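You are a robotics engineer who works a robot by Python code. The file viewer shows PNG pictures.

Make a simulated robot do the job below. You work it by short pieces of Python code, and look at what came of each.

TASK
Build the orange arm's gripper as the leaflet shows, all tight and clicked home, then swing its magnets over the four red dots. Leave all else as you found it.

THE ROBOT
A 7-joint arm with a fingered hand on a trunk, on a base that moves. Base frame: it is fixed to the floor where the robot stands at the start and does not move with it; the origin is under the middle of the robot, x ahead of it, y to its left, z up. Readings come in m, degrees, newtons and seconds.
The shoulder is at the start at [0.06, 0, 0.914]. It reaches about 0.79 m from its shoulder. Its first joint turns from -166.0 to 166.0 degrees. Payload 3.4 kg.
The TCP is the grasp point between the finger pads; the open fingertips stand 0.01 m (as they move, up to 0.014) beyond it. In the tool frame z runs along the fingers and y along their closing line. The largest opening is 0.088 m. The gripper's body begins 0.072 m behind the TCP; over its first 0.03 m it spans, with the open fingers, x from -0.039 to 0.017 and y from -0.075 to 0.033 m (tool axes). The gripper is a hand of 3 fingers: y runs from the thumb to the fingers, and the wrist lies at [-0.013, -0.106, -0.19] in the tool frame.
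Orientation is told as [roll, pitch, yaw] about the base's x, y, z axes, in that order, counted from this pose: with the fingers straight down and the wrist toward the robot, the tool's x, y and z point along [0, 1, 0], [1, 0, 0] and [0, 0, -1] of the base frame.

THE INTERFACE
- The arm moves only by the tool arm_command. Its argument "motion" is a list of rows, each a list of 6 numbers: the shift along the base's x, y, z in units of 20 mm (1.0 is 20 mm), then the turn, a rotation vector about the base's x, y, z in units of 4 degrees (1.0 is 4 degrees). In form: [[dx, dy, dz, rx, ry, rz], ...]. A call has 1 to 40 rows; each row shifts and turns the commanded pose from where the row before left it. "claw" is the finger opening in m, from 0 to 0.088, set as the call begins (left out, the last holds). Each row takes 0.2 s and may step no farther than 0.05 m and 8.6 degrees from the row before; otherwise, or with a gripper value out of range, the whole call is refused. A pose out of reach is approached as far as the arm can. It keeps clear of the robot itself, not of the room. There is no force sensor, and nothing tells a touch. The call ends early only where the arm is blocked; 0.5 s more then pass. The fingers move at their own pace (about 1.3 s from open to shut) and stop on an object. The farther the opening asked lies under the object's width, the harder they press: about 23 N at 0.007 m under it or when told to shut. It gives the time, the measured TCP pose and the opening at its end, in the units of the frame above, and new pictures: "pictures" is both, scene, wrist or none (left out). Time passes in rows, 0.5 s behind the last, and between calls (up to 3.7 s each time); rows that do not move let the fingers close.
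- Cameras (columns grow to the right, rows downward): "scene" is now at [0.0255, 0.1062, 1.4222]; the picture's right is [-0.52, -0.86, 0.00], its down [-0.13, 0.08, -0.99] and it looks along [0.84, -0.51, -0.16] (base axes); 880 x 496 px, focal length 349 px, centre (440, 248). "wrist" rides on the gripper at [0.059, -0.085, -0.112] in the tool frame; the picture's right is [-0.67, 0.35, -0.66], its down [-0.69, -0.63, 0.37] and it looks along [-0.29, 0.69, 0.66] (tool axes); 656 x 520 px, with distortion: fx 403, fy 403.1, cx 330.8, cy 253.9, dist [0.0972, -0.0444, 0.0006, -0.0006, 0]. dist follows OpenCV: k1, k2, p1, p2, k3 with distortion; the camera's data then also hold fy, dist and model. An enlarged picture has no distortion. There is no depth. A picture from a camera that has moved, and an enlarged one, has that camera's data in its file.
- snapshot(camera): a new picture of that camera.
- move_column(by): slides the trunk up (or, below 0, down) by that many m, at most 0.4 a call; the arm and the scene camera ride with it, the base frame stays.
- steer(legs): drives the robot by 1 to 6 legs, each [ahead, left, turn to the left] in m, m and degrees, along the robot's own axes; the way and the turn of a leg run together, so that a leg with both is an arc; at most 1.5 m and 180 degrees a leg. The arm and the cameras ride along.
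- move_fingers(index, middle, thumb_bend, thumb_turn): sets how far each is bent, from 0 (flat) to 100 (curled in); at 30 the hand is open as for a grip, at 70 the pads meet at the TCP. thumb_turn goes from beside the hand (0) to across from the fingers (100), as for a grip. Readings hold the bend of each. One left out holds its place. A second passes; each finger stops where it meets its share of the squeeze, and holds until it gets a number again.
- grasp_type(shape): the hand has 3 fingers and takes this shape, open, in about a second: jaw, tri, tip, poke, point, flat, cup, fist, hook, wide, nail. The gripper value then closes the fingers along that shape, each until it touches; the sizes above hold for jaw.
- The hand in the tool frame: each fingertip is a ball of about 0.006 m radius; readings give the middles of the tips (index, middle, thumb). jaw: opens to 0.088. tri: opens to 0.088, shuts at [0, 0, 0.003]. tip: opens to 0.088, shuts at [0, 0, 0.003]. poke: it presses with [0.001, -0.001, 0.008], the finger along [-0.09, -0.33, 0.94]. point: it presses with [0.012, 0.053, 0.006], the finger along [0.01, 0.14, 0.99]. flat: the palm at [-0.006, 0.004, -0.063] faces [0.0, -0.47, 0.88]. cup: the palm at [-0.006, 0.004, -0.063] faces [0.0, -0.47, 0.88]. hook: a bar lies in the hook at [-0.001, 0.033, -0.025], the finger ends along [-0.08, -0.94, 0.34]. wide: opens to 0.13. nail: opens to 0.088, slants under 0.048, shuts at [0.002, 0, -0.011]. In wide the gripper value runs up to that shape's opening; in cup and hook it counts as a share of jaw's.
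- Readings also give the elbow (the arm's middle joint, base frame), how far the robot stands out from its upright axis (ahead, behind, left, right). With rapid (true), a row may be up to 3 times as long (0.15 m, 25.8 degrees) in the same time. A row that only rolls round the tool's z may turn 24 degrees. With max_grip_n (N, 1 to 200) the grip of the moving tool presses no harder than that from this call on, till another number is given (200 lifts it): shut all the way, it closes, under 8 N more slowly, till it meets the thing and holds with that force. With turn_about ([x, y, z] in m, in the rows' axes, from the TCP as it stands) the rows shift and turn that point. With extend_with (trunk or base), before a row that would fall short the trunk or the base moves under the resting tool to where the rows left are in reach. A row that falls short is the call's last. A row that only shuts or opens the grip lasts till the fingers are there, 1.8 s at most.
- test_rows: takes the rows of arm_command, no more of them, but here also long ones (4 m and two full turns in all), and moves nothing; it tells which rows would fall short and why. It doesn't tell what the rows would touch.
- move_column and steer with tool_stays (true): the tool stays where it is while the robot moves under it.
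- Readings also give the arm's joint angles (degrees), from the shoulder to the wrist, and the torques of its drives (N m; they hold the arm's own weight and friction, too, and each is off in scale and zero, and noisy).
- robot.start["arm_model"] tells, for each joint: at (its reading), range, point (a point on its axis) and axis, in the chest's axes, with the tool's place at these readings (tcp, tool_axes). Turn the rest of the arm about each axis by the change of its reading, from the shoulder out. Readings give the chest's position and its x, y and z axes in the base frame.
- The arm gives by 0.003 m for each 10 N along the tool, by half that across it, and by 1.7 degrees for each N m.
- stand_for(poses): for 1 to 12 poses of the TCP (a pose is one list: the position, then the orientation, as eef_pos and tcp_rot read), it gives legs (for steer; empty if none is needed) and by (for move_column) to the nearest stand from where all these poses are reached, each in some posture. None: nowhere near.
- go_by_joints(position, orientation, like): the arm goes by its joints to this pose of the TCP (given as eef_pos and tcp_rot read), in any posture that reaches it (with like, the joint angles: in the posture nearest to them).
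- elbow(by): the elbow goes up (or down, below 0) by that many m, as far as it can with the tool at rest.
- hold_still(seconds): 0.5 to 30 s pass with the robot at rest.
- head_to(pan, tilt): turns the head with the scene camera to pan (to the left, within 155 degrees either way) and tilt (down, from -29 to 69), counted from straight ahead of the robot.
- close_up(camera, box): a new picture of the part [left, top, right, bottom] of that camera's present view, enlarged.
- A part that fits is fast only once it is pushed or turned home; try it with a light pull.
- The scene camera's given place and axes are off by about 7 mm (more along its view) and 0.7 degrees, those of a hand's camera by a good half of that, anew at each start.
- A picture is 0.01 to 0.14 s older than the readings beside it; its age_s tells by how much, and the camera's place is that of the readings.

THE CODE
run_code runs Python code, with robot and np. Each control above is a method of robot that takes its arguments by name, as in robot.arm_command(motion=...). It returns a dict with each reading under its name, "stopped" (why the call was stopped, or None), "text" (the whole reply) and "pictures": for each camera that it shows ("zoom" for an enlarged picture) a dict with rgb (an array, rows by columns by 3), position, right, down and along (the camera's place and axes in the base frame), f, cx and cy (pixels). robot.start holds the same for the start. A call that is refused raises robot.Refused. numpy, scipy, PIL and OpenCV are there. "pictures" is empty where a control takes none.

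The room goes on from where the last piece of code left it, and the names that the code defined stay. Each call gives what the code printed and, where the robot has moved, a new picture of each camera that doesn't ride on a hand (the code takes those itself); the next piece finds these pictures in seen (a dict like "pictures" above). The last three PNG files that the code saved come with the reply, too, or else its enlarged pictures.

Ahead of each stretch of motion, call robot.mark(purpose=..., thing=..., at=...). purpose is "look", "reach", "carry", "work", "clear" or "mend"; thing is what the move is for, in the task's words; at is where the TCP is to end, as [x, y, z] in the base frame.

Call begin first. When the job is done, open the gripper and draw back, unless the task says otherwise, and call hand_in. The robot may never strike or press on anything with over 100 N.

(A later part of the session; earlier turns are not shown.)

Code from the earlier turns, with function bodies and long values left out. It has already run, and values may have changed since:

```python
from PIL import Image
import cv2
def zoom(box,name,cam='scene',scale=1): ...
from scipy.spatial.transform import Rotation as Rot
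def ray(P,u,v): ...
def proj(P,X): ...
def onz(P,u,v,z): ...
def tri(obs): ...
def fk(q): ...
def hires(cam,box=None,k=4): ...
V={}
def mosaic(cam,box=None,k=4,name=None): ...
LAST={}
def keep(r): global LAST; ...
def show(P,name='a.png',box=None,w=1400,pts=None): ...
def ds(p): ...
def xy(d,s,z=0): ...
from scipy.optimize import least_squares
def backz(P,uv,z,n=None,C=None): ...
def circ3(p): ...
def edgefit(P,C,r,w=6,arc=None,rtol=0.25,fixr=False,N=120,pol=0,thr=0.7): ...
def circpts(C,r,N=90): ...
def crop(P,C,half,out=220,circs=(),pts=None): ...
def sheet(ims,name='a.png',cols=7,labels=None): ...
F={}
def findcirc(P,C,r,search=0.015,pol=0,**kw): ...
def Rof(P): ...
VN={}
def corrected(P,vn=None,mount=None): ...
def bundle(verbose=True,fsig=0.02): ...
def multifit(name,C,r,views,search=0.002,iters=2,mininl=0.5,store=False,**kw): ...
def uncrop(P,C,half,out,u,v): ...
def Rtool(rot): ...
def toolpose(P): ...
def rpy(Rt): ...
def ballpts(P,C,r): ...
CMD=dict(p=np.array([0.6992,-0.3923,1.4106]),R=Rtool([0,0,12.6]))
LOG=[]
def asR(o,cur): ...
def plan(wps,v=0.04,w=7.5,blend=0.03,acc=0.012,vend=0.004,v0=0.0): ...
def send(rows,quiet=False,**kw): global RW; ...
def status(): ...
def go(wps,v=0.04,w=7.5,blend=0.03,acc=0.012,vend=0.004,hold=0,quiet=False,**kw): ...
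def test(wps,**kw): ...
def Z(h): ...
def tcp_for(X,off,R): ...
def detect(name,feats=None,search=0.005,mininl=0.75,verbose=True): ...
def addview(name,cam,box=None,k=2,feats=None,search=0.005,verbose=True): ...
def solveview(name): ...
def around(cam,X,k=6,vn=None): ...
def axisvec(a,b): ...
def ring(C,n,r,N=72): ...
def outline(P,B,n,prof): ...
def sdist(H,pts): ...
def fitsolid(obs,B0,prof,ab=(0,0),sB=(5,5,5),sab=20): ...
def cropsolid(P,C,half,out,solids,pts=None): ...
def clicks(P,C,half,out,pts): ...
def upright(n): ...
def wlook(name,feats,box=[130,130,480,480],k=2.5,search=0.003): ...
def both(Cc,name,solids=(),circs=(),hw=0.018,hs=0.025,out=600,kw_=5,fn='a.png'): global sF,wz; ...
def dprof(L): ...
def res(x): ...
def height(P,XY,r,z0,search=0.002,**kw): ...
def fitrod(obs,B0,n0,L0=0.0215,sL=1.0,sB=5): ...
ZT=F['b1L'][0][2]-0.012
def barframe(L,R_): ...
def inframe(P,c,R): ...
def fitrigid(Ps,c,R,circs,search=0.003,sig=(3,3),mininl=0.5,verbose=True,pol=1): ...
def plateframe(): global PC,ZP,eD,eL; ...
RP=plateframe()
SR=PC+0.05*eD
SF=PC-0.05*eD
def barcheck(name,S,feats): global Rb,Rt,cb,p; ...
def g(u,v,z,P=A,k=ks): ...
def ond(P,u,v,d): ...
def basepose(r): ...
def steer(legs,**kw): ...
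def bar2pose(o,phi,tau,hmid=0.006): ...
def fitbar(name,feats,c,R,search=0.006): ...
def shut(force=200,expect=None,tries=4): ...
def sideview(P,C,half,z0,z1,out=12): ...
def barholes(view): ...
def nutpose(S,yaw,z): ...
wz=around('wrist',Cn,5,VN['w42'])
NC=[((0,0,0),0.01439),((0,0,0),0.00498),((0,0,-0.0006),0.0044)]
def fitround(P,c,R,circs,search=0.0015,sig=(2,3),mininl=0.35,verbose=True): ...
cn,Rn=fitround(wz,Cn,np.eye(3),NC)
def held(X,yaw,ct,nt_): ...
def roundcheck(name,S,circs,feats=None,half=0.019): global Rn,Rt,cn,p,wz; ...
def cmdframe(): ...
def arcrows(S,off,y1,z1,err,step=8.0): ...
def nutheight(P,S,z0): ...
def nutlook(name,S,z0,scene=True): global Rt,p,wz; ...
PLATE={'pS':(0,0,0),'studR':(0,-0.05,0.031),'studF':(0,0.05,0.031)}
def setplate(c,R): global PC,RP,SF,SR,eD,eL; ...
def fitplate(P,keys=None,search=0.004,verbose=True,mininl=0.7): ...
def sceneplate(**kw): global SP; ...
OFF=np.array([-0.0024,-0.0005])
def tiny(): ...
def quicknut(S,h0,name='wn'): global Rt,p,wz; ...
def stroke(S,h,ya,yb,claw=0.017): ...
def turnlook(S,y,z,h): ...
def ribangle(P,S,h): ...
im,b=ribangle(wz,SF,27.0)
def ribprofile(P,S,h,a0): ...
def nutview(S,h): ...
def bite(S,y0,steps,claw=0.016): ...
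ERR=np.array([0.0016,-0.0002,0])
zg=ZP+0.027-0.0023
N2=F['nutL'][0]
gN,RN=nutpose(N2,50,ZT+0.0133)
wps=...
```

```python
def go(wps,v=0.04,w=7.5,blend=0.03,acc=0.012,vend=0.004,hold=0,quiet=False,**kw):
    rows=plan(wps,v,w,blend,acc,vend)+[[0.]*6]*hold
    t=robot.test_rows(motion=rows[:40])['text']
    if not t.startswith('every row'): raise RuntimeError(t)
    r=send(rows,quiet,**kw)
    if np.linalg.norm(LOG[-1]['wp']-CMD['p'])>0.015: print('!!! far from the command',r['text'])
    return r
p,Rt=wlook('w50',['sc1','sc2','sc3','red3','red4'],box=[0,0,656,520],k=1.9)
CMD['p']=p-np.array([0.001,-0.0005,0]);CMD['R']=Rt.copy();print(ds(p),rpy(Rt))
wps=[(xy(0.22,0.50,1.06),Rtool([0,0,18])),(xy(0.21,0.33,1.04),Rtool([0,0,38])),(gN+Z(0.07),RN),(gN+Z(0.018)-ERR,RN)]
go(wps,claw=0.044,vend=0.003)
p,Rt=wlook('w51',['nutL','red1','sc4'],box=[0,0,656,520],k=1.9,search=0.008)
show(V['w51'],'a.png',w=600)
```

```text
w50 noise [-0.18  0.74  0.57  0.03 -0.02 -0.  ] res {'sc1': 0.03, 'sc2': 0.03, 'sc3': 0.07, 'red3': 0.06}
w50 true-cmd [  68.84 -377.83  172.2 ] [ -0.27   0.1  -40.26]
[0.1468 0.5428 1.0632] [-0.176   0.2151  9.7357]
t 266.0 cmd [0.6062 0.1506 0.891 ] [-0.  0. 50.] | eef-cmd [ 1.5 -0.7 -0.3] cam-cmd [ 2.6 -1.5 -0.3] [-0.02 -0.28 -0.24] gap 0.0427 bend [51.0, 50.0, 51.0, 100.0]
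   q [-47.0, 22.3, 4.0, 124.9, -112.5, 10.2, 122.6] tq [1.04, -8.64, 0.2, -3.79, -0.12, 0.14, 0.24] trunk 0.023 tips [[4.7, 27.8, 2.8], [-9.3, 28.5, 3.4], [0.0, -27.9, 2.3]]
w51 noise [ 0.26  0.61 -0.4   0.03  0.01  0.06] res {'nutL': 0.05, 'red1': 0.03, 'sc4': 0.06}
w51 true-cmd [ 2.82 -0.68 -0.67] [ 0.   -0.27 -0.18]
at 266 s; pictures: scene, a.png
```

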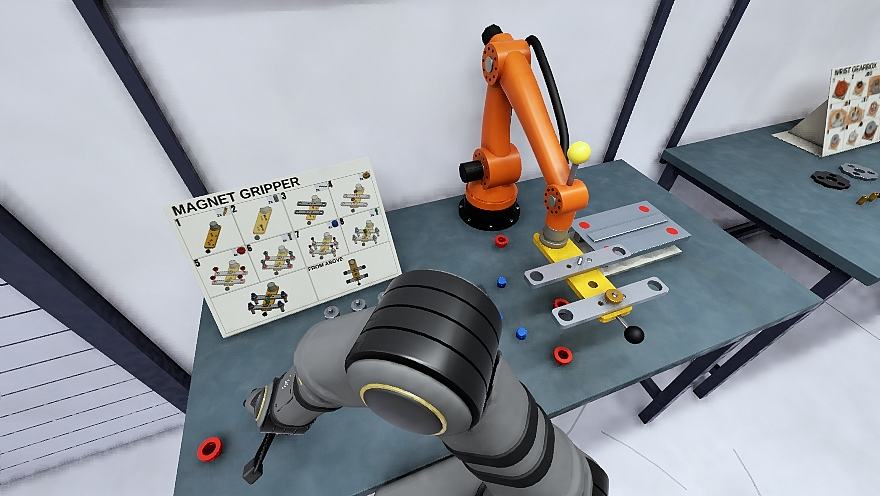

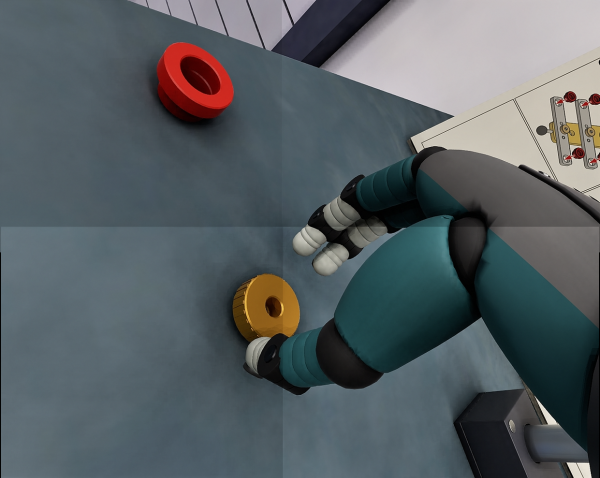

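```python
CMD['p']+=np.array([0.001,0,-0.0003]);err=p-CMD['p']
sceneplate()
go([gN-err],v=0.01,acc=0.005,vend=0.003,quiet=True)
send([[0.]*6]*2,claw=0.0175)
cnt=np.array([-0.0023,-0.0006,-0.0017]);nnt=np.array([0,0,-1.])
robot.mark(purpose='carry',thing='thumb nut',at=list(SR+Z(0.033)))
hp,hR=held(SR+Z(0.0505),100,cnt,nnt)
go([CMD['p']+Z(0.06),(xy(0.21,0.33,1.05),Rtool([0,0,55])),(xy(0.21,0.52,1.08),Rtool([0,0,65])),(xy(0.19,0.72,1.085),Rtool([0,0,90])),(hp+Z(0.03),hR),(hp-ERR,hR)],vend=0.003)
roundcheck('w52',SR,NC,feats=list(PLATE))
```

```text
plate moved [ 0.03  0.08 -0.02] total [ 0.3 -1.6] 0.2 {'pS': 0.1, 'studR': 0.07, 'studF': 0.05, 'rL': 0.06, 'rl': 0.04, 'fL': 0.06, 'fl': 0.08, 'rR': 0.04, 'fR': 0.05}
t 268.9 cmd [0.606  0.1511 0.8734] [-0.  0. 50.] | eef-cmd [ 1.4 -0.4  0.3] cam-cmd [1.9 0.4 0.6] [ 0.22 -0.49 -0.17] gap 0.0214 bend [62.0, 59.0, 60.0, 100.0]
   q [-42.2, 25.7, 9.4, 124.6, -121.4, 13.4, 130.3] tq [0.78, -8.76, 0.33, -3.94, -0.09, 0.21, 0.2] trunk 0.023 tips [[4.6, 16.3, 3.1], [-9.9, 19.2, 3.4], [0.4, -14.8, 2.5]]
t 274.4 cmd [ 0.7886 -0.4566  1.0484] [  0.   0. 100.] | eef-cmd [ 1.7  0.3 -0.2] cam-cmd [1.1 0.2 0.5] [0.2  0.09 0.2 ] gap 0.022 bend [62.0, 59.0, 61.0, 100.0]
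   q [45.9, 48.9, -10.0, 47.9, 31.8, 112.4, -137.3] tq [0.61, -13.0, -0.37, -4.94, 0.23, 0.3, 0.21] trunk 0.023 tips [[5.3, 15.3, 3.0], [-9.4, 18.4, 2.8], [0.4, -14.8, 2.5]]
w52 noise [ 0.62  0.44 -0.71 -0.02  0.01 -0.01] res {'pS': 0.02, 'studF': 0.03, 'rL': 0.03, 'rl': 0.05, 'fL': 0.02}
w52 true-cmd [ 1.74  0.58 -0.22] [0.18 0.1  0.18]
used [(0, 0), (0, 1), (0, 2)] shift [ 0.72  0.45 -0.19 -1.    1.73  0.01] sd [0.24 0.52 0.56 0.14 0.14 3.  ] rms 0.3
to target [ 3.23  3.06 50.08] tilt [1.84 0.82] in tool [-5.74  1.09 -1.51]
at 274 s; pictures: scene, a.png
```

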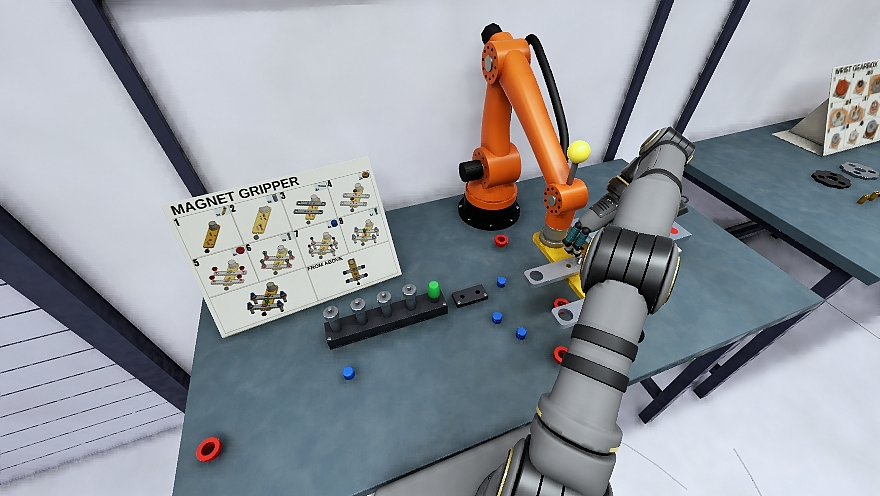

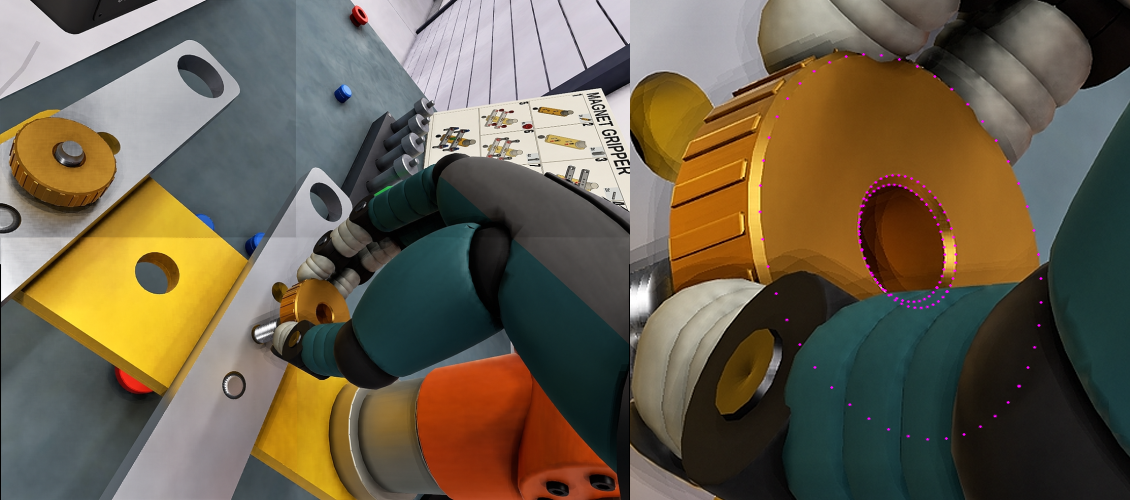

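```python
cc,nc=cmdframe();R1=upright(Rn[:,2])@CMD['R'];cnt=Rt.T@(cn-p);nnt=Rt.T@Rn[:,2]
robot.mark(purpose='work',thing='thumb nut',at=list(SR+Z(0.033)-R1@cc))
go([(SR+Z(0.0485)-R1@cc,R1),(SR+Z(0.040)-R1@cc,R1)],v=0.003,acc=0.002,w=2,vend=0.002,blend=0.001)
roundcheck('w53',SR,NC,feats=list(PLATE))
```

```text
t 275.9 cmd [ 0.7854 -0.4596  1.0381] [ -2.   -0.5 100. ] | eef-cmd [ 2.5 -0.9  1.5] cam-cmd [ 2.  -0.4  0.3] [0.22 0.09 0.18] gap 0.022 bend [62.0, 59.0, 61.0, 100.0]
   q [46.9, 47.7, -9.6, 51.9, 32.1, 109.7, -140.3] tq [1.38, -12.14, -0.7, -5.06, 0.2, 0.27, 0.14] trunk 0.023 tips [[5.3, 15.3, 3.0], [-9.4, 18.4, 2.8], [0.4, -14.8, 2.5]]
w53 noise [-0.05  0.81  0.    0.01 -0.    0.01] res {'pS': 0.03, 'studF': 0.01, 'rL': 0.01, 'fL': 0.01}
w53 true-cmd [1.93 0.46 0.33] [0.23 0.09 0.18]
used [(0, 0), (0, 1), (0, 2)] shift [-0.02 -0.01  0.02 -0.02  0.08  0.  ] sd [0.26 0.52 0.53 0.14 0.13 3.  ] rms 0.31
to target [ 0.17 -0.15 40.52] tilt [ 0.07 -0.03] in tool [-5.72  1.07 -1.53]
at 276 s; pictures: scene, a.png
```

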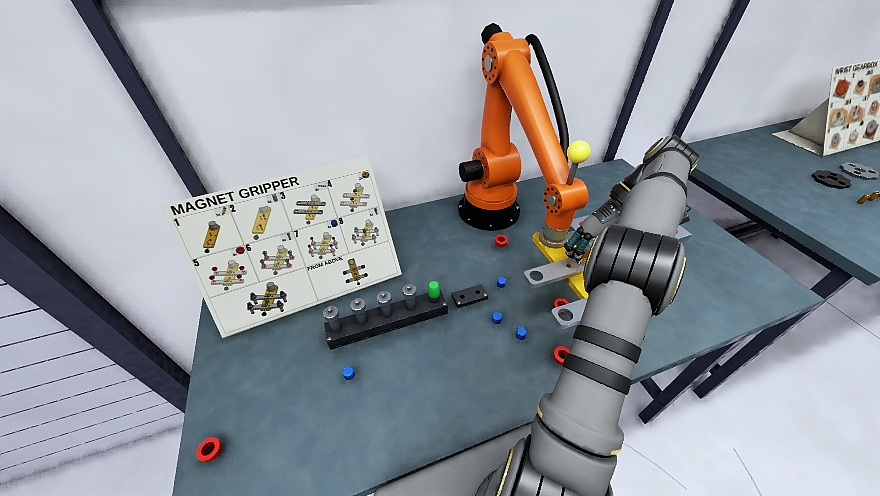

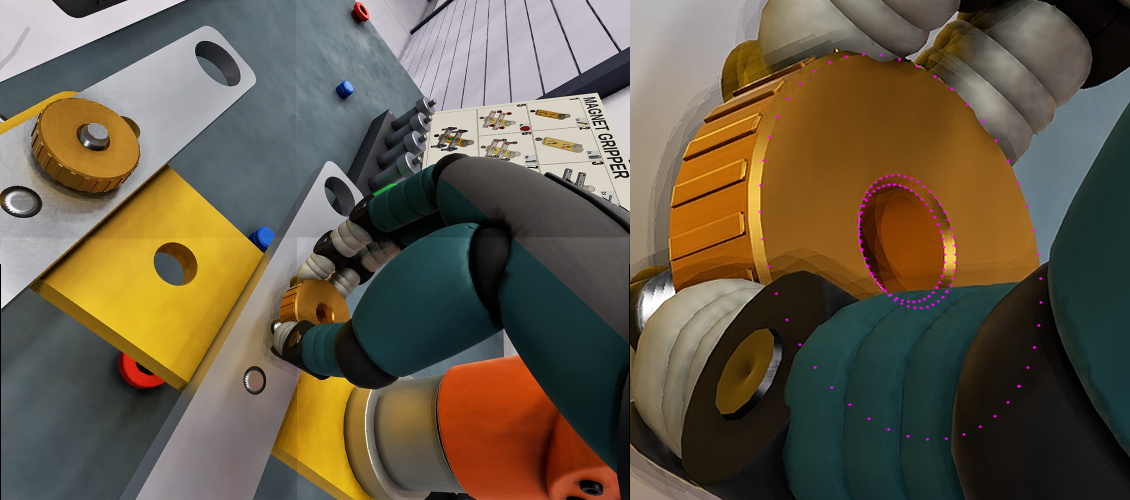

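```python
go([CMD['p']-Z(0.0095)],v=0.003,acc=0.002,vend=0.002)
h=quicknut(SR,32.0)
ERR=np.array([0.0016,0.0001,0])
if h and h[0]<33:
    send(arcrows(SR,np.array([-0.005,0.0008]),-70,CMD['p'][2]-0.0005,ERR,step=12))
    print('elbow',ds(LAST['elbow']))
    send([[0.]*6],claw=0.038,quiet=True)
    sceneplate();h=quicknut(SR,31.4);hN=h[0]
Image.fromarray(np.hstack([cv2.resize(V['wn']['rgb'],(630,500),interpolation=cv2.INTER_AREA),crop(wz,SR+Z(0.028),0.022,500)])).save('a.png')
```

```text
t 277.1 cmd [ 0.7854 -0.4596  1.0286] [ -2.   -0.5 100. ] | eef-cmd [0.9 0.  2.1] cam-cmd [2.8 0.2 1.1] [ 0.3  -0.07  0.19] gap 0.0224 bend [62.0, 59.0, 61.0, 100.0]
   q [46.8, 47.9, -9.6, 53.2, 31.9, 108.4, -141.1] tq [0.73, -11.69, -0.64, -4.23, -0.09, -0.01, 0.16] trunk 0.023 tips [[5.3, 15.3, 3.0], [-9.3, 19.3, 2.6], [1.0, -14.5, 2.2]]
nut (32.06, 0.03, 4.98, 0.72) marks ['pS', 'studR', 'studF', 'rL', 'fL'] true-cmd [1.8 0.6 0.9] [0.3  0.   0.21]
t 281.0 cmd [ 0.7954 -0.4546  1.0281] [  0.   0. -70.] | eef-cmd [2.6 0.8 1. ] cam-cmd [3.  0.6 1.5] [-0.3  -0.16 -0.01] gap 0.0224 bend [63.0, 59.0, 61.0, 100.0]
   q [-9.8, 14.8, -46.7, 109.4, -27.6, 37.8, 67.7] tq [2.23, -6.23, -2.64, -4.22, -0.44, 0.03, 0.15] trunk 0.023 tips [[5.8, 14.6, 1.9], [-9.3, 19.3, 2.6], [-0.6, -15.0, 1.5]]
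elbow [-0.0277  0.4993  1.3392]
plate: too few ['fR']
nut (31.41, 0.06, 4.98, 0.87) marks ['studR', 'studF'] true-cmd [ 0.4 -0.5 -0.3] [-0.29 -0.07  0.01]
at 282 s; pictures: scene, a.png
```

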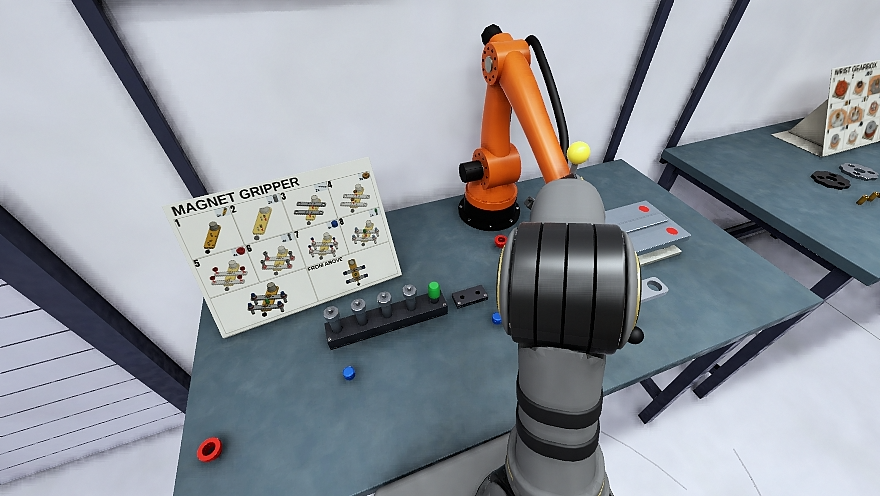

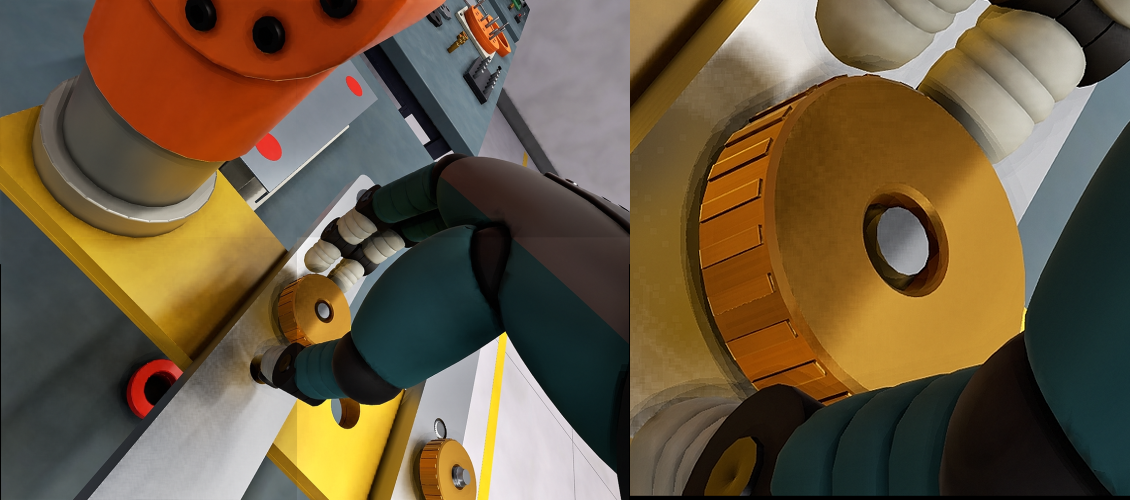

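```python
ims=[];eb=p-CMD['p']
for i in range(7):
    zg=ZP+hN*1e-3-0.0022
    send(arcrows(SR,OFF,100,zg,ERR,step=20),quiet=True)
    quicknut(SR,hN);ea=p-CMD['p']
    ERR=0.5*ERR+0.25*(ea+eb);CMD['p'][2]+=0.3*(ea[2]+eb[2])
    send([[0.]*6]*2,claw=0.0175,quiet=True)
    send(arcrows(SR,OFF,-70,zg-0.0007,ERR,step=14),quiet=True)
    tp=np.array(LAST['fingertips'])*1e3;print(LAST['time_s'],'gap',LAST['finger_gap'],tp.round(1)[:,:2].tolist())
    send([[0.]*6],claw=0.038,quiet=True)
    h=quicknut(SR,hN-0.6);eb=p-CMD['p'];ok=h and h[3]>0.55
    hprev=hN;hN=h[0] if ok else hN-0.59
    ims.append(crop(wz,SR+Z(hN*1e-3-0.003),0.022,200))
    if not ok or hprev-hN<0.4 or hN<27.6 or np.linalg.norm(eb[:2])>0.004: break
sheet(ims,'a.png',7)
```

```text
nut (31.48, 0.01, 4.97, 0.91) marks ['pS', 'studR', 'studF', 'rL', 'fL'] true-cmd [ 2.  -0.9  0.3] [0.29 0.02 0.04]
290.1 gap 0.0221 [[5.1, 15.4], [-9.2, 17.6], [-0.1, -17.2]]
nut (30.83, 0.02, 4.98, 0.8) marks ['studR', 'studF'] true-cmd [ 1.1 -0.7 -0.2] [-0.3  -0.2   0.16]
nut (30.85, 0.02, 4.97, 0.93) marks ['pS', 'studR', 'studF', 'rL', 'fL'] true-cmd [ 2.1  0.4 -0.8] [0.41 0.01 0.21]
299.3 gap 0.0211 [[6.0, 16.3], [-8.8, 17.4], [-1.0, -16.7]]
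nut (30.26, 0.07, 4.98, 0.86) marks ['studR', 'studF'] true-cmd [ 1.5 -0.7  0.3] [-0.16 -0.02  0.49]
nut (30.35, 0.03, 4.98, 0.94) marks ['pS', 'studR', 'studF', 'rL', 'fL'] true-cmd [ 2.  -0.4  0.4] [ 0.44 -0.09  0.21]
309.1 gap 0.0219 [[4.6, 15.8], [-9.2, 15.6], [1.9, -17.8]]
nut (29.67, 0.05, 4.98, 0.83) marks ['studR', 'studF'] true-cmd [ 1.1 -1.8 -0.6] [-0.3  -0.11  0.34]
nut (29.73, 0.05, 4.98, 0.96) marks ['pS', 'studR', 'studF', 'rL', 'fL'] true-cmd [ 2.6 -1.1 -1.6] [ 0.31 -0.31  0.12]
318.5 gap 0.0199 [[6.0, 14.7], [-9.9, 16.2], [0.6, -18.5]]
nut (29.11, 0.07, 4.98, 0.86) marks ['studR', 'studF'] true-cmd [ 1.4 -1.7 -0.1] [-0.15 -0.11  0.14]
nut (29.15, 0.07, 4.97, 0.92) marks ['pS', 'studR', 'studF', 'rL', 'fL'] true-cmd [ 2.  -1.5 -0.3] [ 0.55 -0.06  0.19]
328.0 gap 0.0221 [[6.2, 14.9], [-10.6, 16.9], [-0.3, -17.6]]
nut (28.51, 0.07, 4.99, 0.76) marks ['studR', 'studF'] true-cmd [ 2.1 -1.1  1.3] [-0.38  0.16  0.23]
nut (28.5, 0.01, 4.98, 0.74) marks ['pS', 'studR', 'studF', 'rL', 'fL'] true-cmd [ 3.3 -1.4  0.6] [0.26 0.06 0.2 ]
337.4 gap 0.0207 [[6.8, 15.8], [-10.2, 15.5], [-0.7, -18.2]]
nut (27.94, 0.06, 4.98, 0.78) marks ['studR', 'studF'] true-cmd [ 2.4 -1.1  0.5] [-0.43  0.01  0.32]
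nut (27.93, 0.03, 4.98, 0.77) marks ['pS', 'studR', 'studF', 'rL', 'fL'] true-cmd [ 3.3 -0.5 -0.2] [ 0.45 -0.22  0.09]
347.2 gap 0.0217 [[5.3, 13.7], [-9.1, 16.5], [-0.3, -17.8]]
nut (27.34, 0.12, 4.98, 0.75) marks ['studR', 'studF'] true-cmd [ 2.  -0.9 -0.5] [-0.27 -0.18  0.17]
at 349 s; pictures: scene, a.png
```

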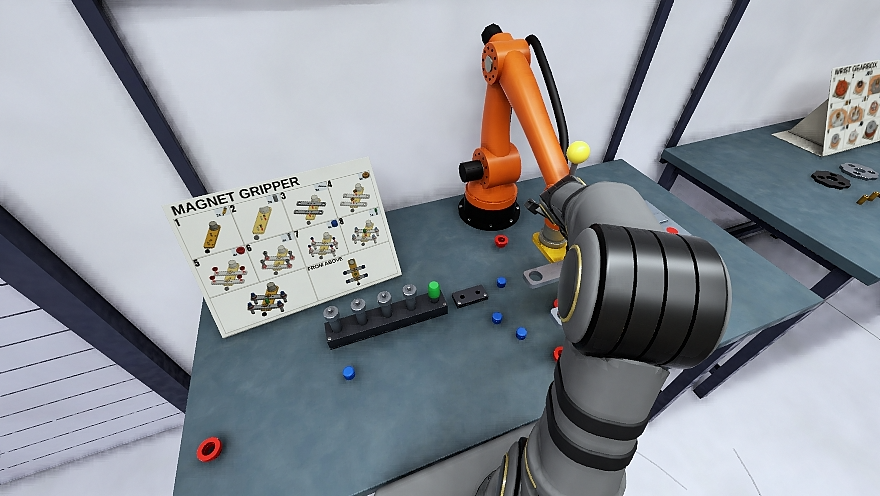

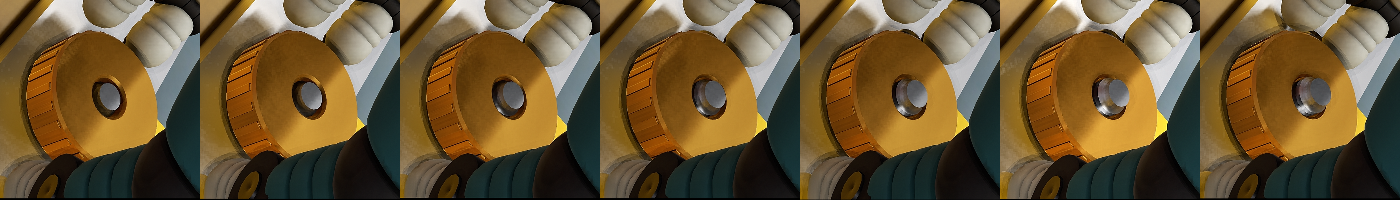

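```python
zg=ZP+0.0272-0.0023
send(arcrows(SR,OFF,100,zg,ERR,step=20),quiet=True)
quicknut(SR,hN);ea=p-CMD['p'];ERR=0.4*ERR+0.3*(ea+eb)
send([[0.]*6]*2,claw=0.016,quiet=True)
strips=[];ims=[];a0=None
for y in (25,10,-2,-12,-20,-28,-36,-44,-52):
    send(arcrows(SR,OFF,y,zg-0.0002,ERR,step=14 if y==25 else 8),quiet=True)
    L=LOG[-1];w=nutview(SR,27.0);tp=np.array(LAST['fingertips'])*1e3
    b=np.degrees(np.arctan2(*(w['position']-SR)[[1,0]]))-12;a0=15*np.round(b/15)
    strips.append(cv2.resize(ribprofile(w,SR,27.0,a0),(1120,36)))
    print('yaw',y,'lag',np.degrees(Rot.from_matrix(L['wR']@L['cR'].T).as_rotvec()).round(2),'tq',LAST['joint torques'],'gap',LAST['finger_gap'],'tips',tp.round(1)[:,:2].tolist())
    if tp[2,0]<-2.6 or tp[0,1]<12.5: break
ims.append(crop(w,SR+Z(0.024),0.021,280))
send([[0.]*6],claw=0.038,quiet=True)
h=quicknut(SR,27.0);w=nutview(SR,27.0);strips.append(cv2.resize(ribprofile(w,SR,27.0,a0),(1120,36)));ims.append(crop(w,SR+Z(0.024),0.021,280))
Image.fromarray(np.vstack([np.hstack(ims+[ims[0]*0]*2)]+strips)).save('a.png')
```

```text
nut (27.34, 0.04, 4.98, 0.71) marks ['pS', 'studR', 'studF', 'rL', 'fL'] true-cmd [ 2.6 -0.6 -1. ] [ 0.17 -0.27 -0.12]
yaw 25 lag [ 0.11 -0.28  0.08] tq [1.9, -9.33, 0.41, -6.38, 0.25, -0.49, 0.11] gap 0.0193 tips [[5.4, 15.0], [-9.4, 16.4], [0.5, -18.1]]
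yaw 10 lag [ 0.17 -0.41  0.22] tq [1.13, -8.41, -0.22, -6.07, 0.23, -0.36, 0.2] gap 0.0199 tips [[6.6, 14.8], [-9.4, 16.4], [0.5, -18.1]]
yaw -2 lag [-0.12 -0.37  0.13] tq [0.72, -7.94, 0.03, -5.32, 0.11, -0.3, 0.26] gap 0.0199 tips [[6.6, 14.8], [-9.4, 16.4], [0.5, -18.1]]
yaw -12 lag [ 0.   -0.    0.03] tq [0.93, -7.39, -0.41, -6.0, 0.09, -0.36, 0.26] gap 0.0199 tips [[6.6, 14.8], [-9.4, 16.4], [1.1, -18.3]]
yaw -20 lag [ 0.12 -0.12  0.3 ] tq [0.96, -7.86, -0.63, -5.68, -0.03, -0.58, 0.26] gap 0.0199 tips [[6.6, 14.8], [-9.4, 16.4], [0.2, -18.5]]
yaw -28 lag [-0.01 -0.16  0.23] tq [1.76, -8.13, -1.46, -5.85, -0.19, -0.73, 0.22] gap 0.0198 tips [[6.6, 14.8], [-9.2, 17.0], [-1.4, -18.0]]
yaw -36 lag [-0.07 -0.31  0.53] tq [1.68, -8.19, -1.54, -6.1, -0.25, -0.47, 0.29] gap 0.0198 tips [[6.6, 14.8], [-9.2, 17.0], [-2.5, -17.6]]
yaw -44 lag [-0.09 -0.2   0.37] tq [2.61, -8.19, -2.11, -5.31, -0.48, 0.27, 0.32] gap 0.0198 tips [[4.9, 13.9], [-9.2, 17.0], [-1.7, -19.4]]
yaw -52 lag [-0.13 -0.38  0.49] tq [3.54, -7.64, -3.58, -4.27, -0.82, 1.22, 0.09] gap 0.0202 tips [[4.9, 13.0], [-9.2, 17.0], [6.7, -14.2]]
nut (26.95, 0.0, 4.97, 0.72) marks ['pS', 'studR', 'rl', 'fR'] true-cmd [ 2.1 -1.  -1. ] [-0.17 -0.15  0.08]
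at 365 s; pictures: scene, a.png
```

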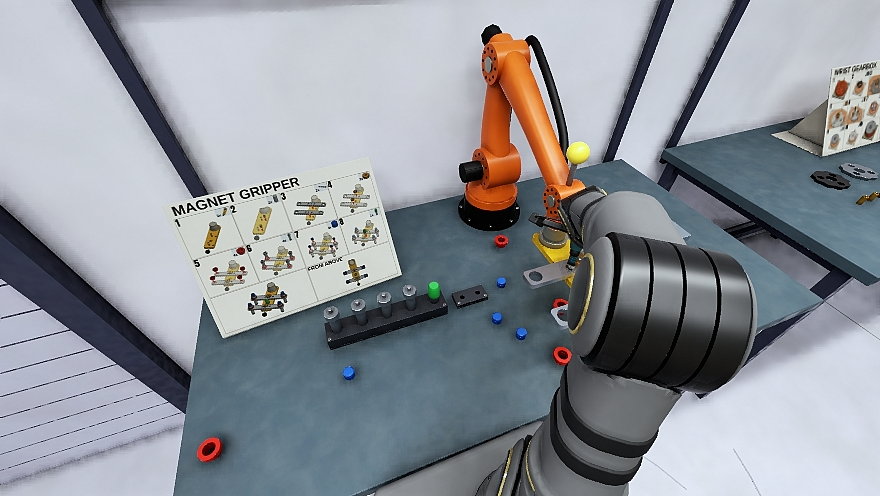

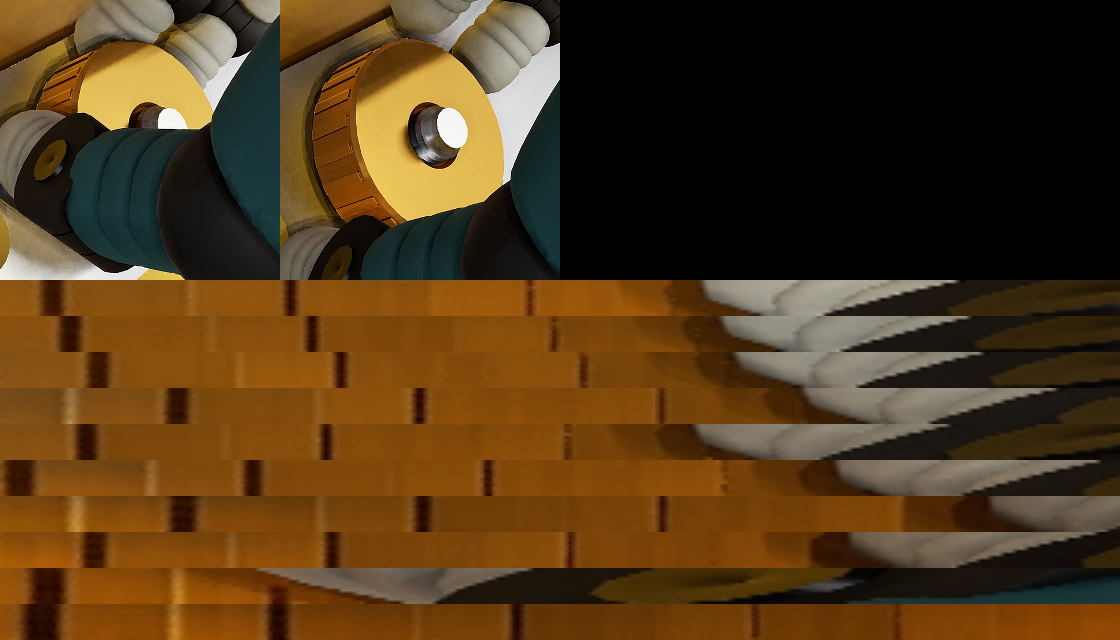

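```python
ERR=0.5*ERR+0.5*(p-CMD['p']);CMD['p'][2]-=0.0003
send(arcrows(SR,OFF,-15,zg,ERR,step=14),quiet=True)
bite(SR,-15,[-25,-32,-38],claw=0.015)
```

```text
yaw None lag [-0.15 -0.18 -0.08] tq [1.02, -7.08, -0.24, -6.03, -0.06, -0.66, 0.14] gap 0.02 tips [[5.0, 14.3], [-9.1, 16.4], [1.3, -18.4]]
yaw -25 lag [-0.22 -0.11  0.01] tq [2.25, -7.31, -1.34, -5.69, -0.15, -0.91, 0.12] gap 0.0196 tips [[5.8, 14.1], [-9.1, 16.4], [-1.1, -18.1]]
yaw -32 lag [-0.34 -0.46  0.55] tq [3.0, -6.83, -2.39, -5.61, -0.44, -0.49, 0.18] gap 0.02 tips [[6.0, 14.0], [-8.3, 17.1], [-1.1, -18.1]]
yaw -38 lag [-0.38 -0.3   0.41] tq [2.94, -8.04, -2.85, -5.64, -0.5, -0.18, 0.21] gap 0.0203 tips [[6.0, 14.0], [-7.6, 16.8], [-1.2, -17.1]]
at 373 s; pictures: scene, a.png
```

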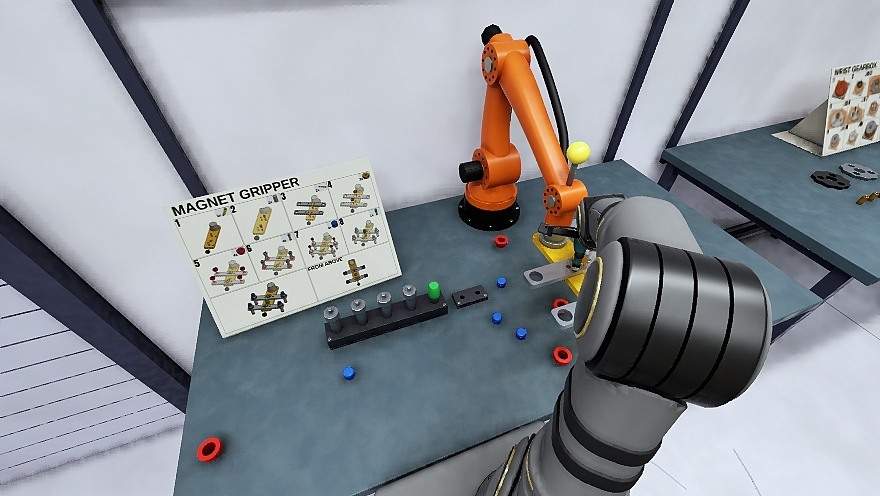

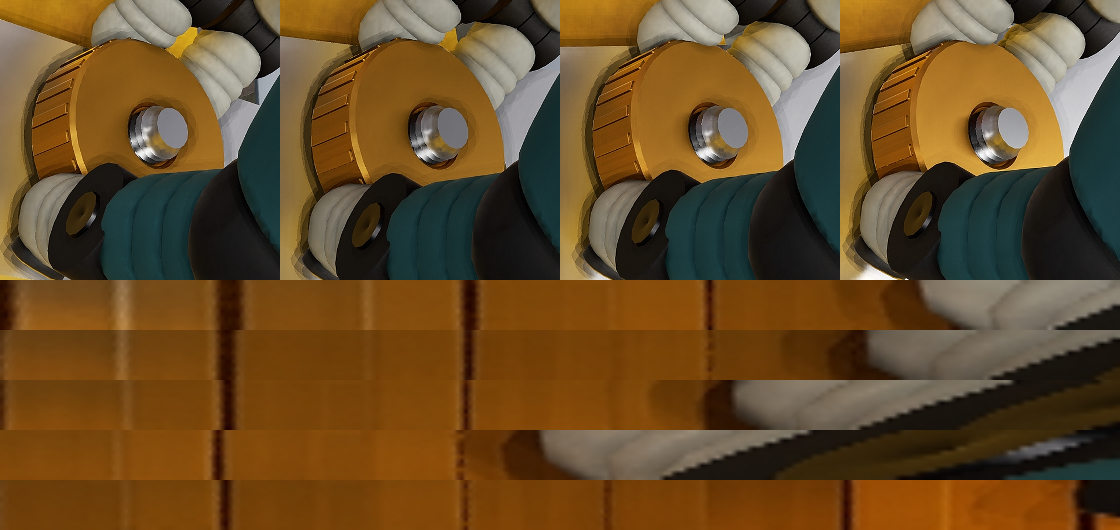

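```python
CMD['p']+=np.array([0.0007,-0.0003,0]);ERR=np.array([0.0014,-0.0003,0])
BO=np.array([-0.0023,-0.0006,0.0])
def gripat(X,yaw,z): R=Rtool([0,0,yaw]);return np.r_[X[:2],z]-R@BO,R
B1=F['red1'][0];gB,RBu=gripat(B1,62,ZT+0.016+0.0032)
robot.mark(purpose='reach',thing='red bush',at=list(gB))
go([CMD['p']+Z(0.04),(xy(0.21,0.66,1.08),Rtool([0,0,-15])),(xy(0.225,0.49,1.07),Rtool([0,0,12])),(xy(0.20,0.25,1.02),Rtool([0,0,48])),(gB+Z(0.06),RBu),(gB+Z(0.018)-ERR,RBu)],claw=0.05,vend=0.003)
WB=1.0;sceneplate();barholes_=None
V['sp']=SP;barholes('sp')
for k in ('rL','rl','rR','fL','fl','fR'): PLATE[k]=tuple(RP.T@(F[k][0]-PC))
p,Rt=wlook('w60',['red1','sc4'],box=[0,0,656,520],k=1.9,search=0.005)
show(V['w60'],'a.png',w=600);show(SP,'b.png',w=1000)
```

```text
t 379.2 cmd [0.5794 0.2603 0.8969] [ 0.  0. 62.] | eef-cmd [1.1 1.4 1.9] cam-cmd [0.  1.8 0.3] [ 0.07 -0.18 -0.11] gap 0.0489 bend [48.0, 47.0, 49.0, 100.0]
   q [-36.5, 38.2, 26.3, 100.7, -74.2, 18.3, 70.1] tq [1.26, -10.9, 2.0, -4.4, -0.07, -0.17, 0.14] trunk 0.023 tips [[4.9, 31.1, 2.7], [-10.3, 31.4, 2.5], [0.5, -32.2, 2.1]]
plate moved [-0.09  0.47 -0.06] total [ 0.2 -1.1] 0.15 {'pS': 0.07, 'studR': 0.11, 'studF': 0.08, 'rL': 0.03, 'rl': 0.01, 'fL': 0.04, 'fl': 0.05, 'rR': 0.03, 'fR': 0.02}
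rL [100.     0.31] 1.0 | rl [24.96  0.42] 1.0 | rR [-100.09    0.52] 1.0 | fL [100.01  -1.37] 1.0 | fl [25.01 -0.48] 1.0 | fR [-100.01    1.02] 1.0 | 
w60 noise [ 0.51  0.28  0.49  0.01 -0.02  0.  ] res {'red1': 0.01}
w60 true-cmd [0.6  2.06 0.84] [ 0.08 -0.2  -0.11]
at 379 s; pictures: scene, a.png, b.png
```

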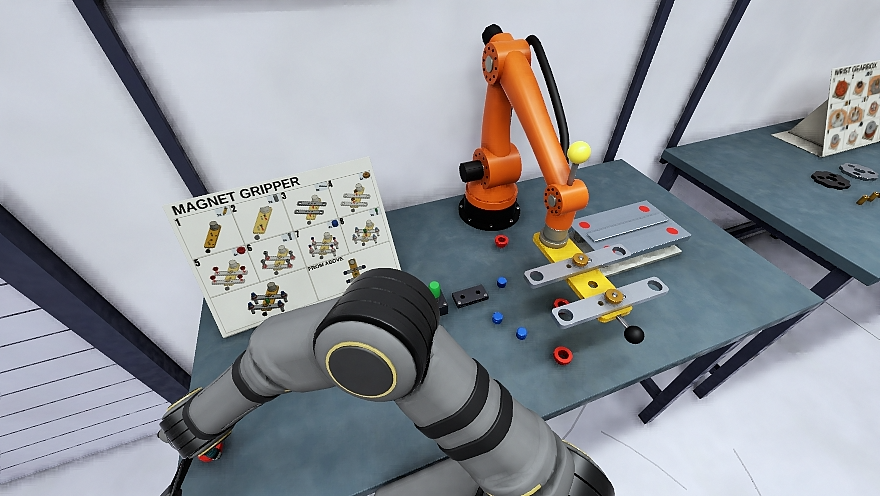

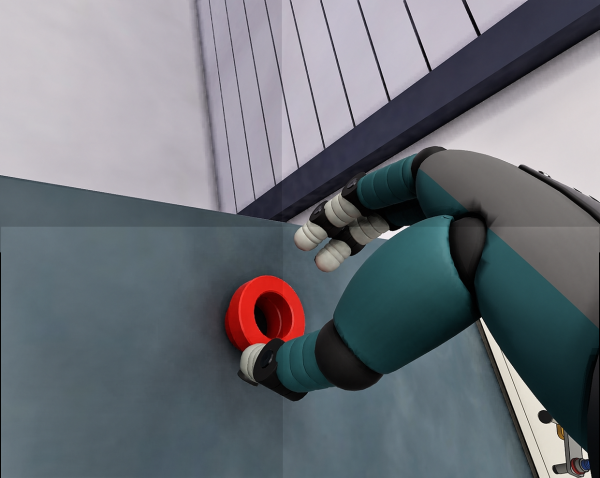

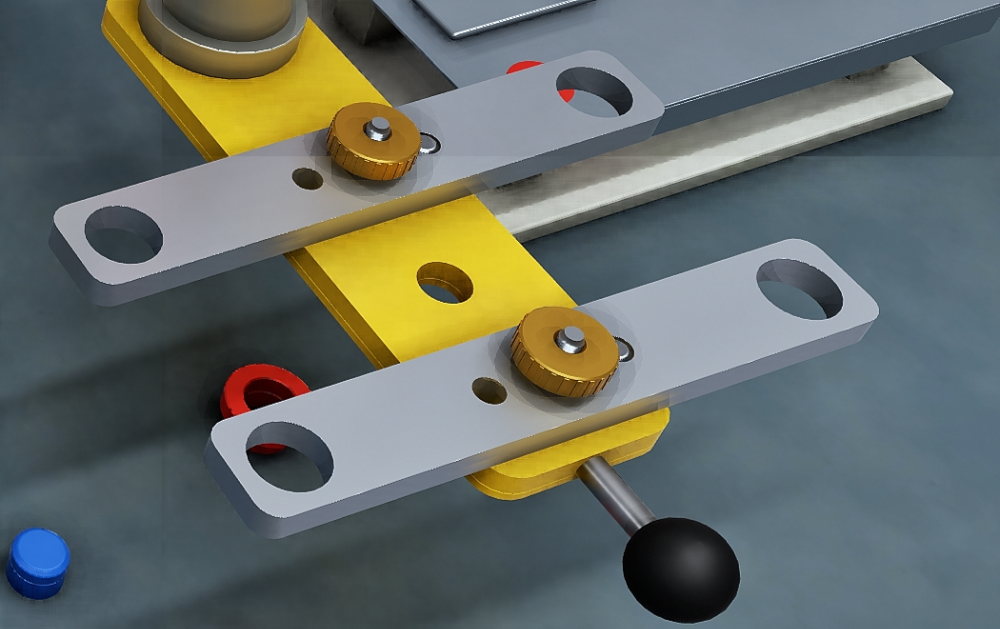

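```python
err=p-CMD['p'];wz=around('wrist',B1,4,VN['w60'])
for r0,zz in ((0.0174,ZT+0.020),(0.0108,ZT+0.020),(0.0103,ZT+0.0195),(0.018,ZT+0.012)):
    o=edgefit(wz,np.r_[B1[:2],zz],r0,w=4,rtol=0.03);print(r0,o and (((o['C']-B1)*1e3).round(2),round(o['r']*1e3,2),o['inl']))
sheet([crop(wz,B1-Z(0.006),0.024,600,[(np.r_[B1[:2],ZT+0.020],0.0174),(np.r_[B1[:2],ZT+0.020],0.0108),(np.r_[B1[:2],ZT],0.0125,(0,255,0))])],'b.png',1)
go([gB-err],v=0.01,acc=0.005,vend=0.003,quiet=True)
send([[0.]*6]*2,claw=0.024)
cnt=np.array([-0.0023,-0.0006,-0.0008]);nnt=np.array([0,0,-1.])
BU=[((0,0,0),0.0174),((0,0,0),0.0108),((0,0,-0.0005),0.0103)]
HT=F['rR'][0].copy()
robot.mark(purpose='carry',thing='red bush',at=list(HT+Z(0.008)))
hp,hR=held(HT+Z(0.026),12.3,cnt,nnt)
go([CMD['p']+Z(0.06),(xy(0.20,0.25,1.04),Rtool([0,0,48])),(xy(0.225,0.49,1.08),Rtool([0,0,20])),(xy(0.19,0.75,1.09),hR),(hp+Z(0.04),hR),(hp-ERR,hR)],vend=0.003)
roundcheck('w61',HT,BU,feats=list(PLATE),half=0.024)
```

```text
0.0174 (array([0.2 , 0.05, 0.43]), np.float64(17.52), np.float64(0.5833333333333334))
0.0108 (array([0.2 , 0.13, 0.43]), np.float64(10.97), np.float64(0.725))
0.0103 (array([ 0.06,  0.  , -0.07]), np.float64(10.43), np.float64(0.9333333333333333))
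0.018 (array([ 0.05, -0.11, -7.57]), np.float64(18.22), np.float64(0.425))
t 382.1 cmd [0.5802 0.258  0.8781] [ 0.  0. 62.] | eef-cmd [ 1.2 -0.1  1.2] cam-cmd [1.  0.6 0.8] [ 0.03 -0.18 -0.01] gap 0.0263 bend [58.0, 57.0, 56.0, 100.0]
   q [-39.7, 39.6, 21.8, 101.3, -80.2, 15.5, 77.3] tq [0.67, -10.79, 1.31, -4.6, -0.09, -0.2, 0.19] trunk 0.023 tips [[4.9, 18.3, 3.0], [-9.4, 20.2, 2.7], [0.1, -21.0, 1.6]]
t 388.9 cmd [ 0.8121 -0.5518  1.0368] [-0.   0.  12.3] | eef-cmd [2.7 0.7 0.6] cam-cmd [ 1.9  1.7 -0. ] [-0.22  0.03  0.32] gap 0.0279 bend [59.0, 58.0, 57.0, 100.0]
   q [48.5, 32.5, -18.3, 78.0, 49.5, 61.4, -83.7] tq [0.81, -11.3, -1.02, -5.31, 0.37, -0.05, 0.21] trunk 0.023 tips [[5.9, 18.6, 3.2], [-9.4, 20.4, 3.1], [0.8, -20.8, 2.8]]
w61 noise [ 0.17 -0.82  0.33  0.01 -0.   -0.02] res {'studR': 0.08, 'rl': 0.07}
w61 true-cmd [2.12 0.91 0.3 ] [-0.21  0.02  0.3 ]
used [(0, 0), (0, 1), (0, 2)] shift [-3.45  0.81  3.59  0.32  0.67 -0.  ] sd [0.51 0.21 0.56 0.18 0.14 3.  ] rms 1.85
to target [-1.85  1.56 29.9 ] tilt [ 0.7  -0.12] in tool [-1.41 -3.05 -4.39]
at 389 s; pictures: scene, b.png, a.png
```

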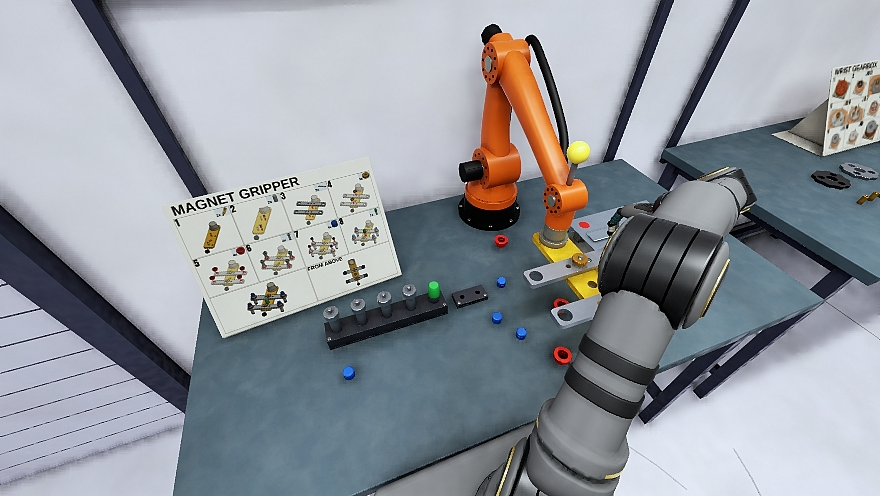

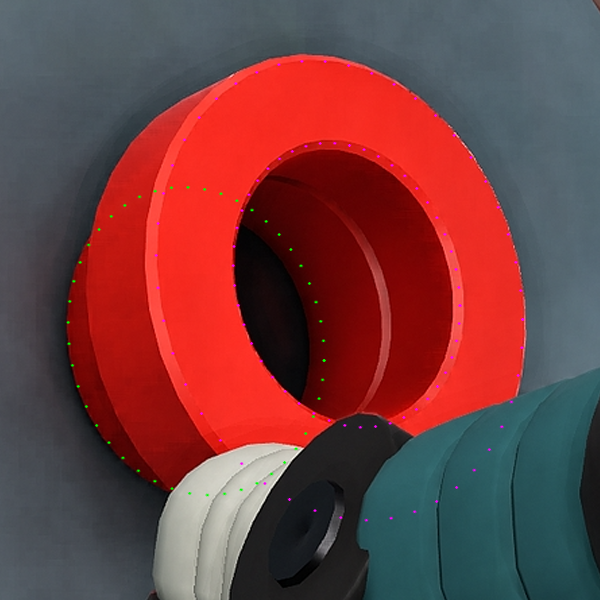

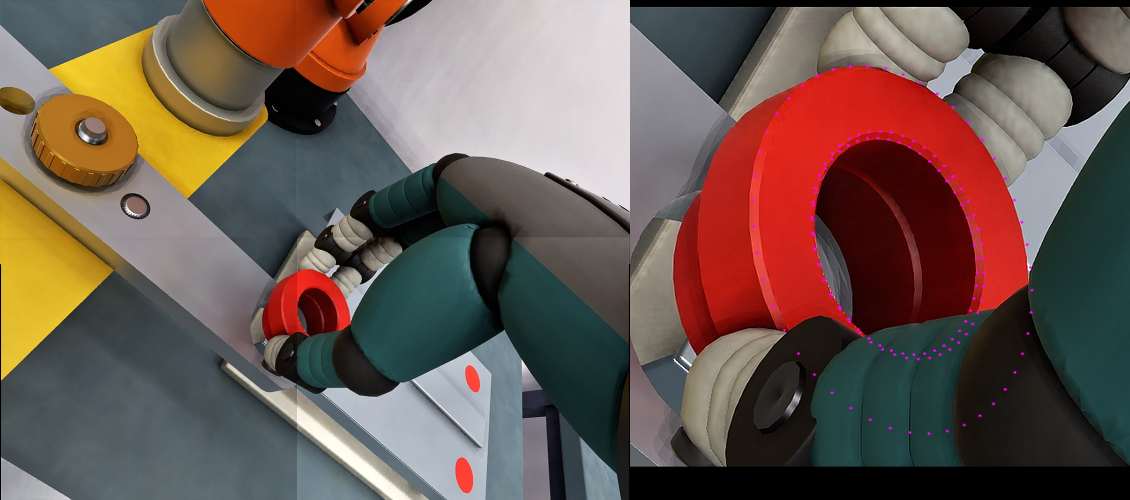

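```python
def fitround(P,c,R,circs,search=0.003,sigz=0.25,verbose=False):
    "circs: (centre, radius, polarity); the first is searched, the height is held by the grip"
    Q=inframe(P,c,R);C,r,pol=circs[0];o=findcirc(Q,C,r,search,pol=pol,rtol=0.04,fixr=True)
    if o is None: print('not found');return c,R
    c=c+R@(o['C']-np.array(C));c0,R0_=c.copy(),R.copy()
    for it in range(2):
        Q=inframe(P,c,R);E=[]
        for C,r,pol in circs:
            o=edgefit(Q,C,r,w=4,pol=pol,rtol=0.03,fixr=True)
            if o is not None and o['inl']>0.3: E.append((np.array(C),r,o['e'],round(o['inl'],2)))
        def un(x): return c0+x[:3]*1e-3,Rot.from_rotvec(np.radians([x[3],x[4],0])).as_matrix()@R0_
        def res(x):
            Q=inframe(P,*un(x));out=[]
            for C,r,e,_ in E:
                d=np.linalg.norm((backz(Q,e,C[2])-C)[:,:2],axis=1)-r;out+=[(d-d.mean())/0.00005/np.sqrt(len(d)/12),[d.mean()/0.00012]]
            return np.concatenate(out+[x[:2]/3,[x[2]/sigz],x[3:]/3])
        o=least_squares(res,np.full(5,0.01),loss='soft_l1');c,R=un(o.x)
    print('fit inl',[e[3] for e in E],'rms',np.sqrt((o.fun**2).mean()).round(2),end=' ')
    return c,R
def roundcheck(name,S,circs,feats=None,half=0.019,new=True):
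    global p,Rt,cn,Rn,wz
    if new: p,Rt=wlook(name,feats or list(PLATE),box=[0,0,656,520],k=1.9,search=0.0025)
    c0=p+Rt@cnt;wz=around('wrist',c0,4.2,VN.get(name))
    cn,Rn=fitround(wz,c0,upright(Rt@nnt).T,circs)
    print('to target',((cn-S)*1e3).round(2),'tilt',np.degrees(Rn[:2,2]).round(2),'in tool',(Rt.T@(cn-p)*1e3).round(2))
    Q=inframe(wz,cn,Rn);im=crop(Q,np.array([0,0,-0.003]),half,400,[(np.array(C),r) for C,r,_ in circs])
    Image.fromarray(np.hstack([cv2.resize(V[name]['rgb'],(504,400),interpolation=cv2.INTER_AREA),im])).save('a.png')
BU=[((0,0,-0.0005),0.01043,1),((0,0,0),0.0175,0)]
cnt=np.array([-0.0023,-0.0006,-0.0012])
roundcheck('w61',HT,BU,half=0.024,new=False)
```

```text
fit inl [np.float64(0.74), np.float64(0.46)] rms 0.43 to target [ 1.11  0.24 26.72] tilt [ 0.13 -1.15] in tool [-3.33 -0.44 -1.21]
at 389 s; pictures: a.png
```

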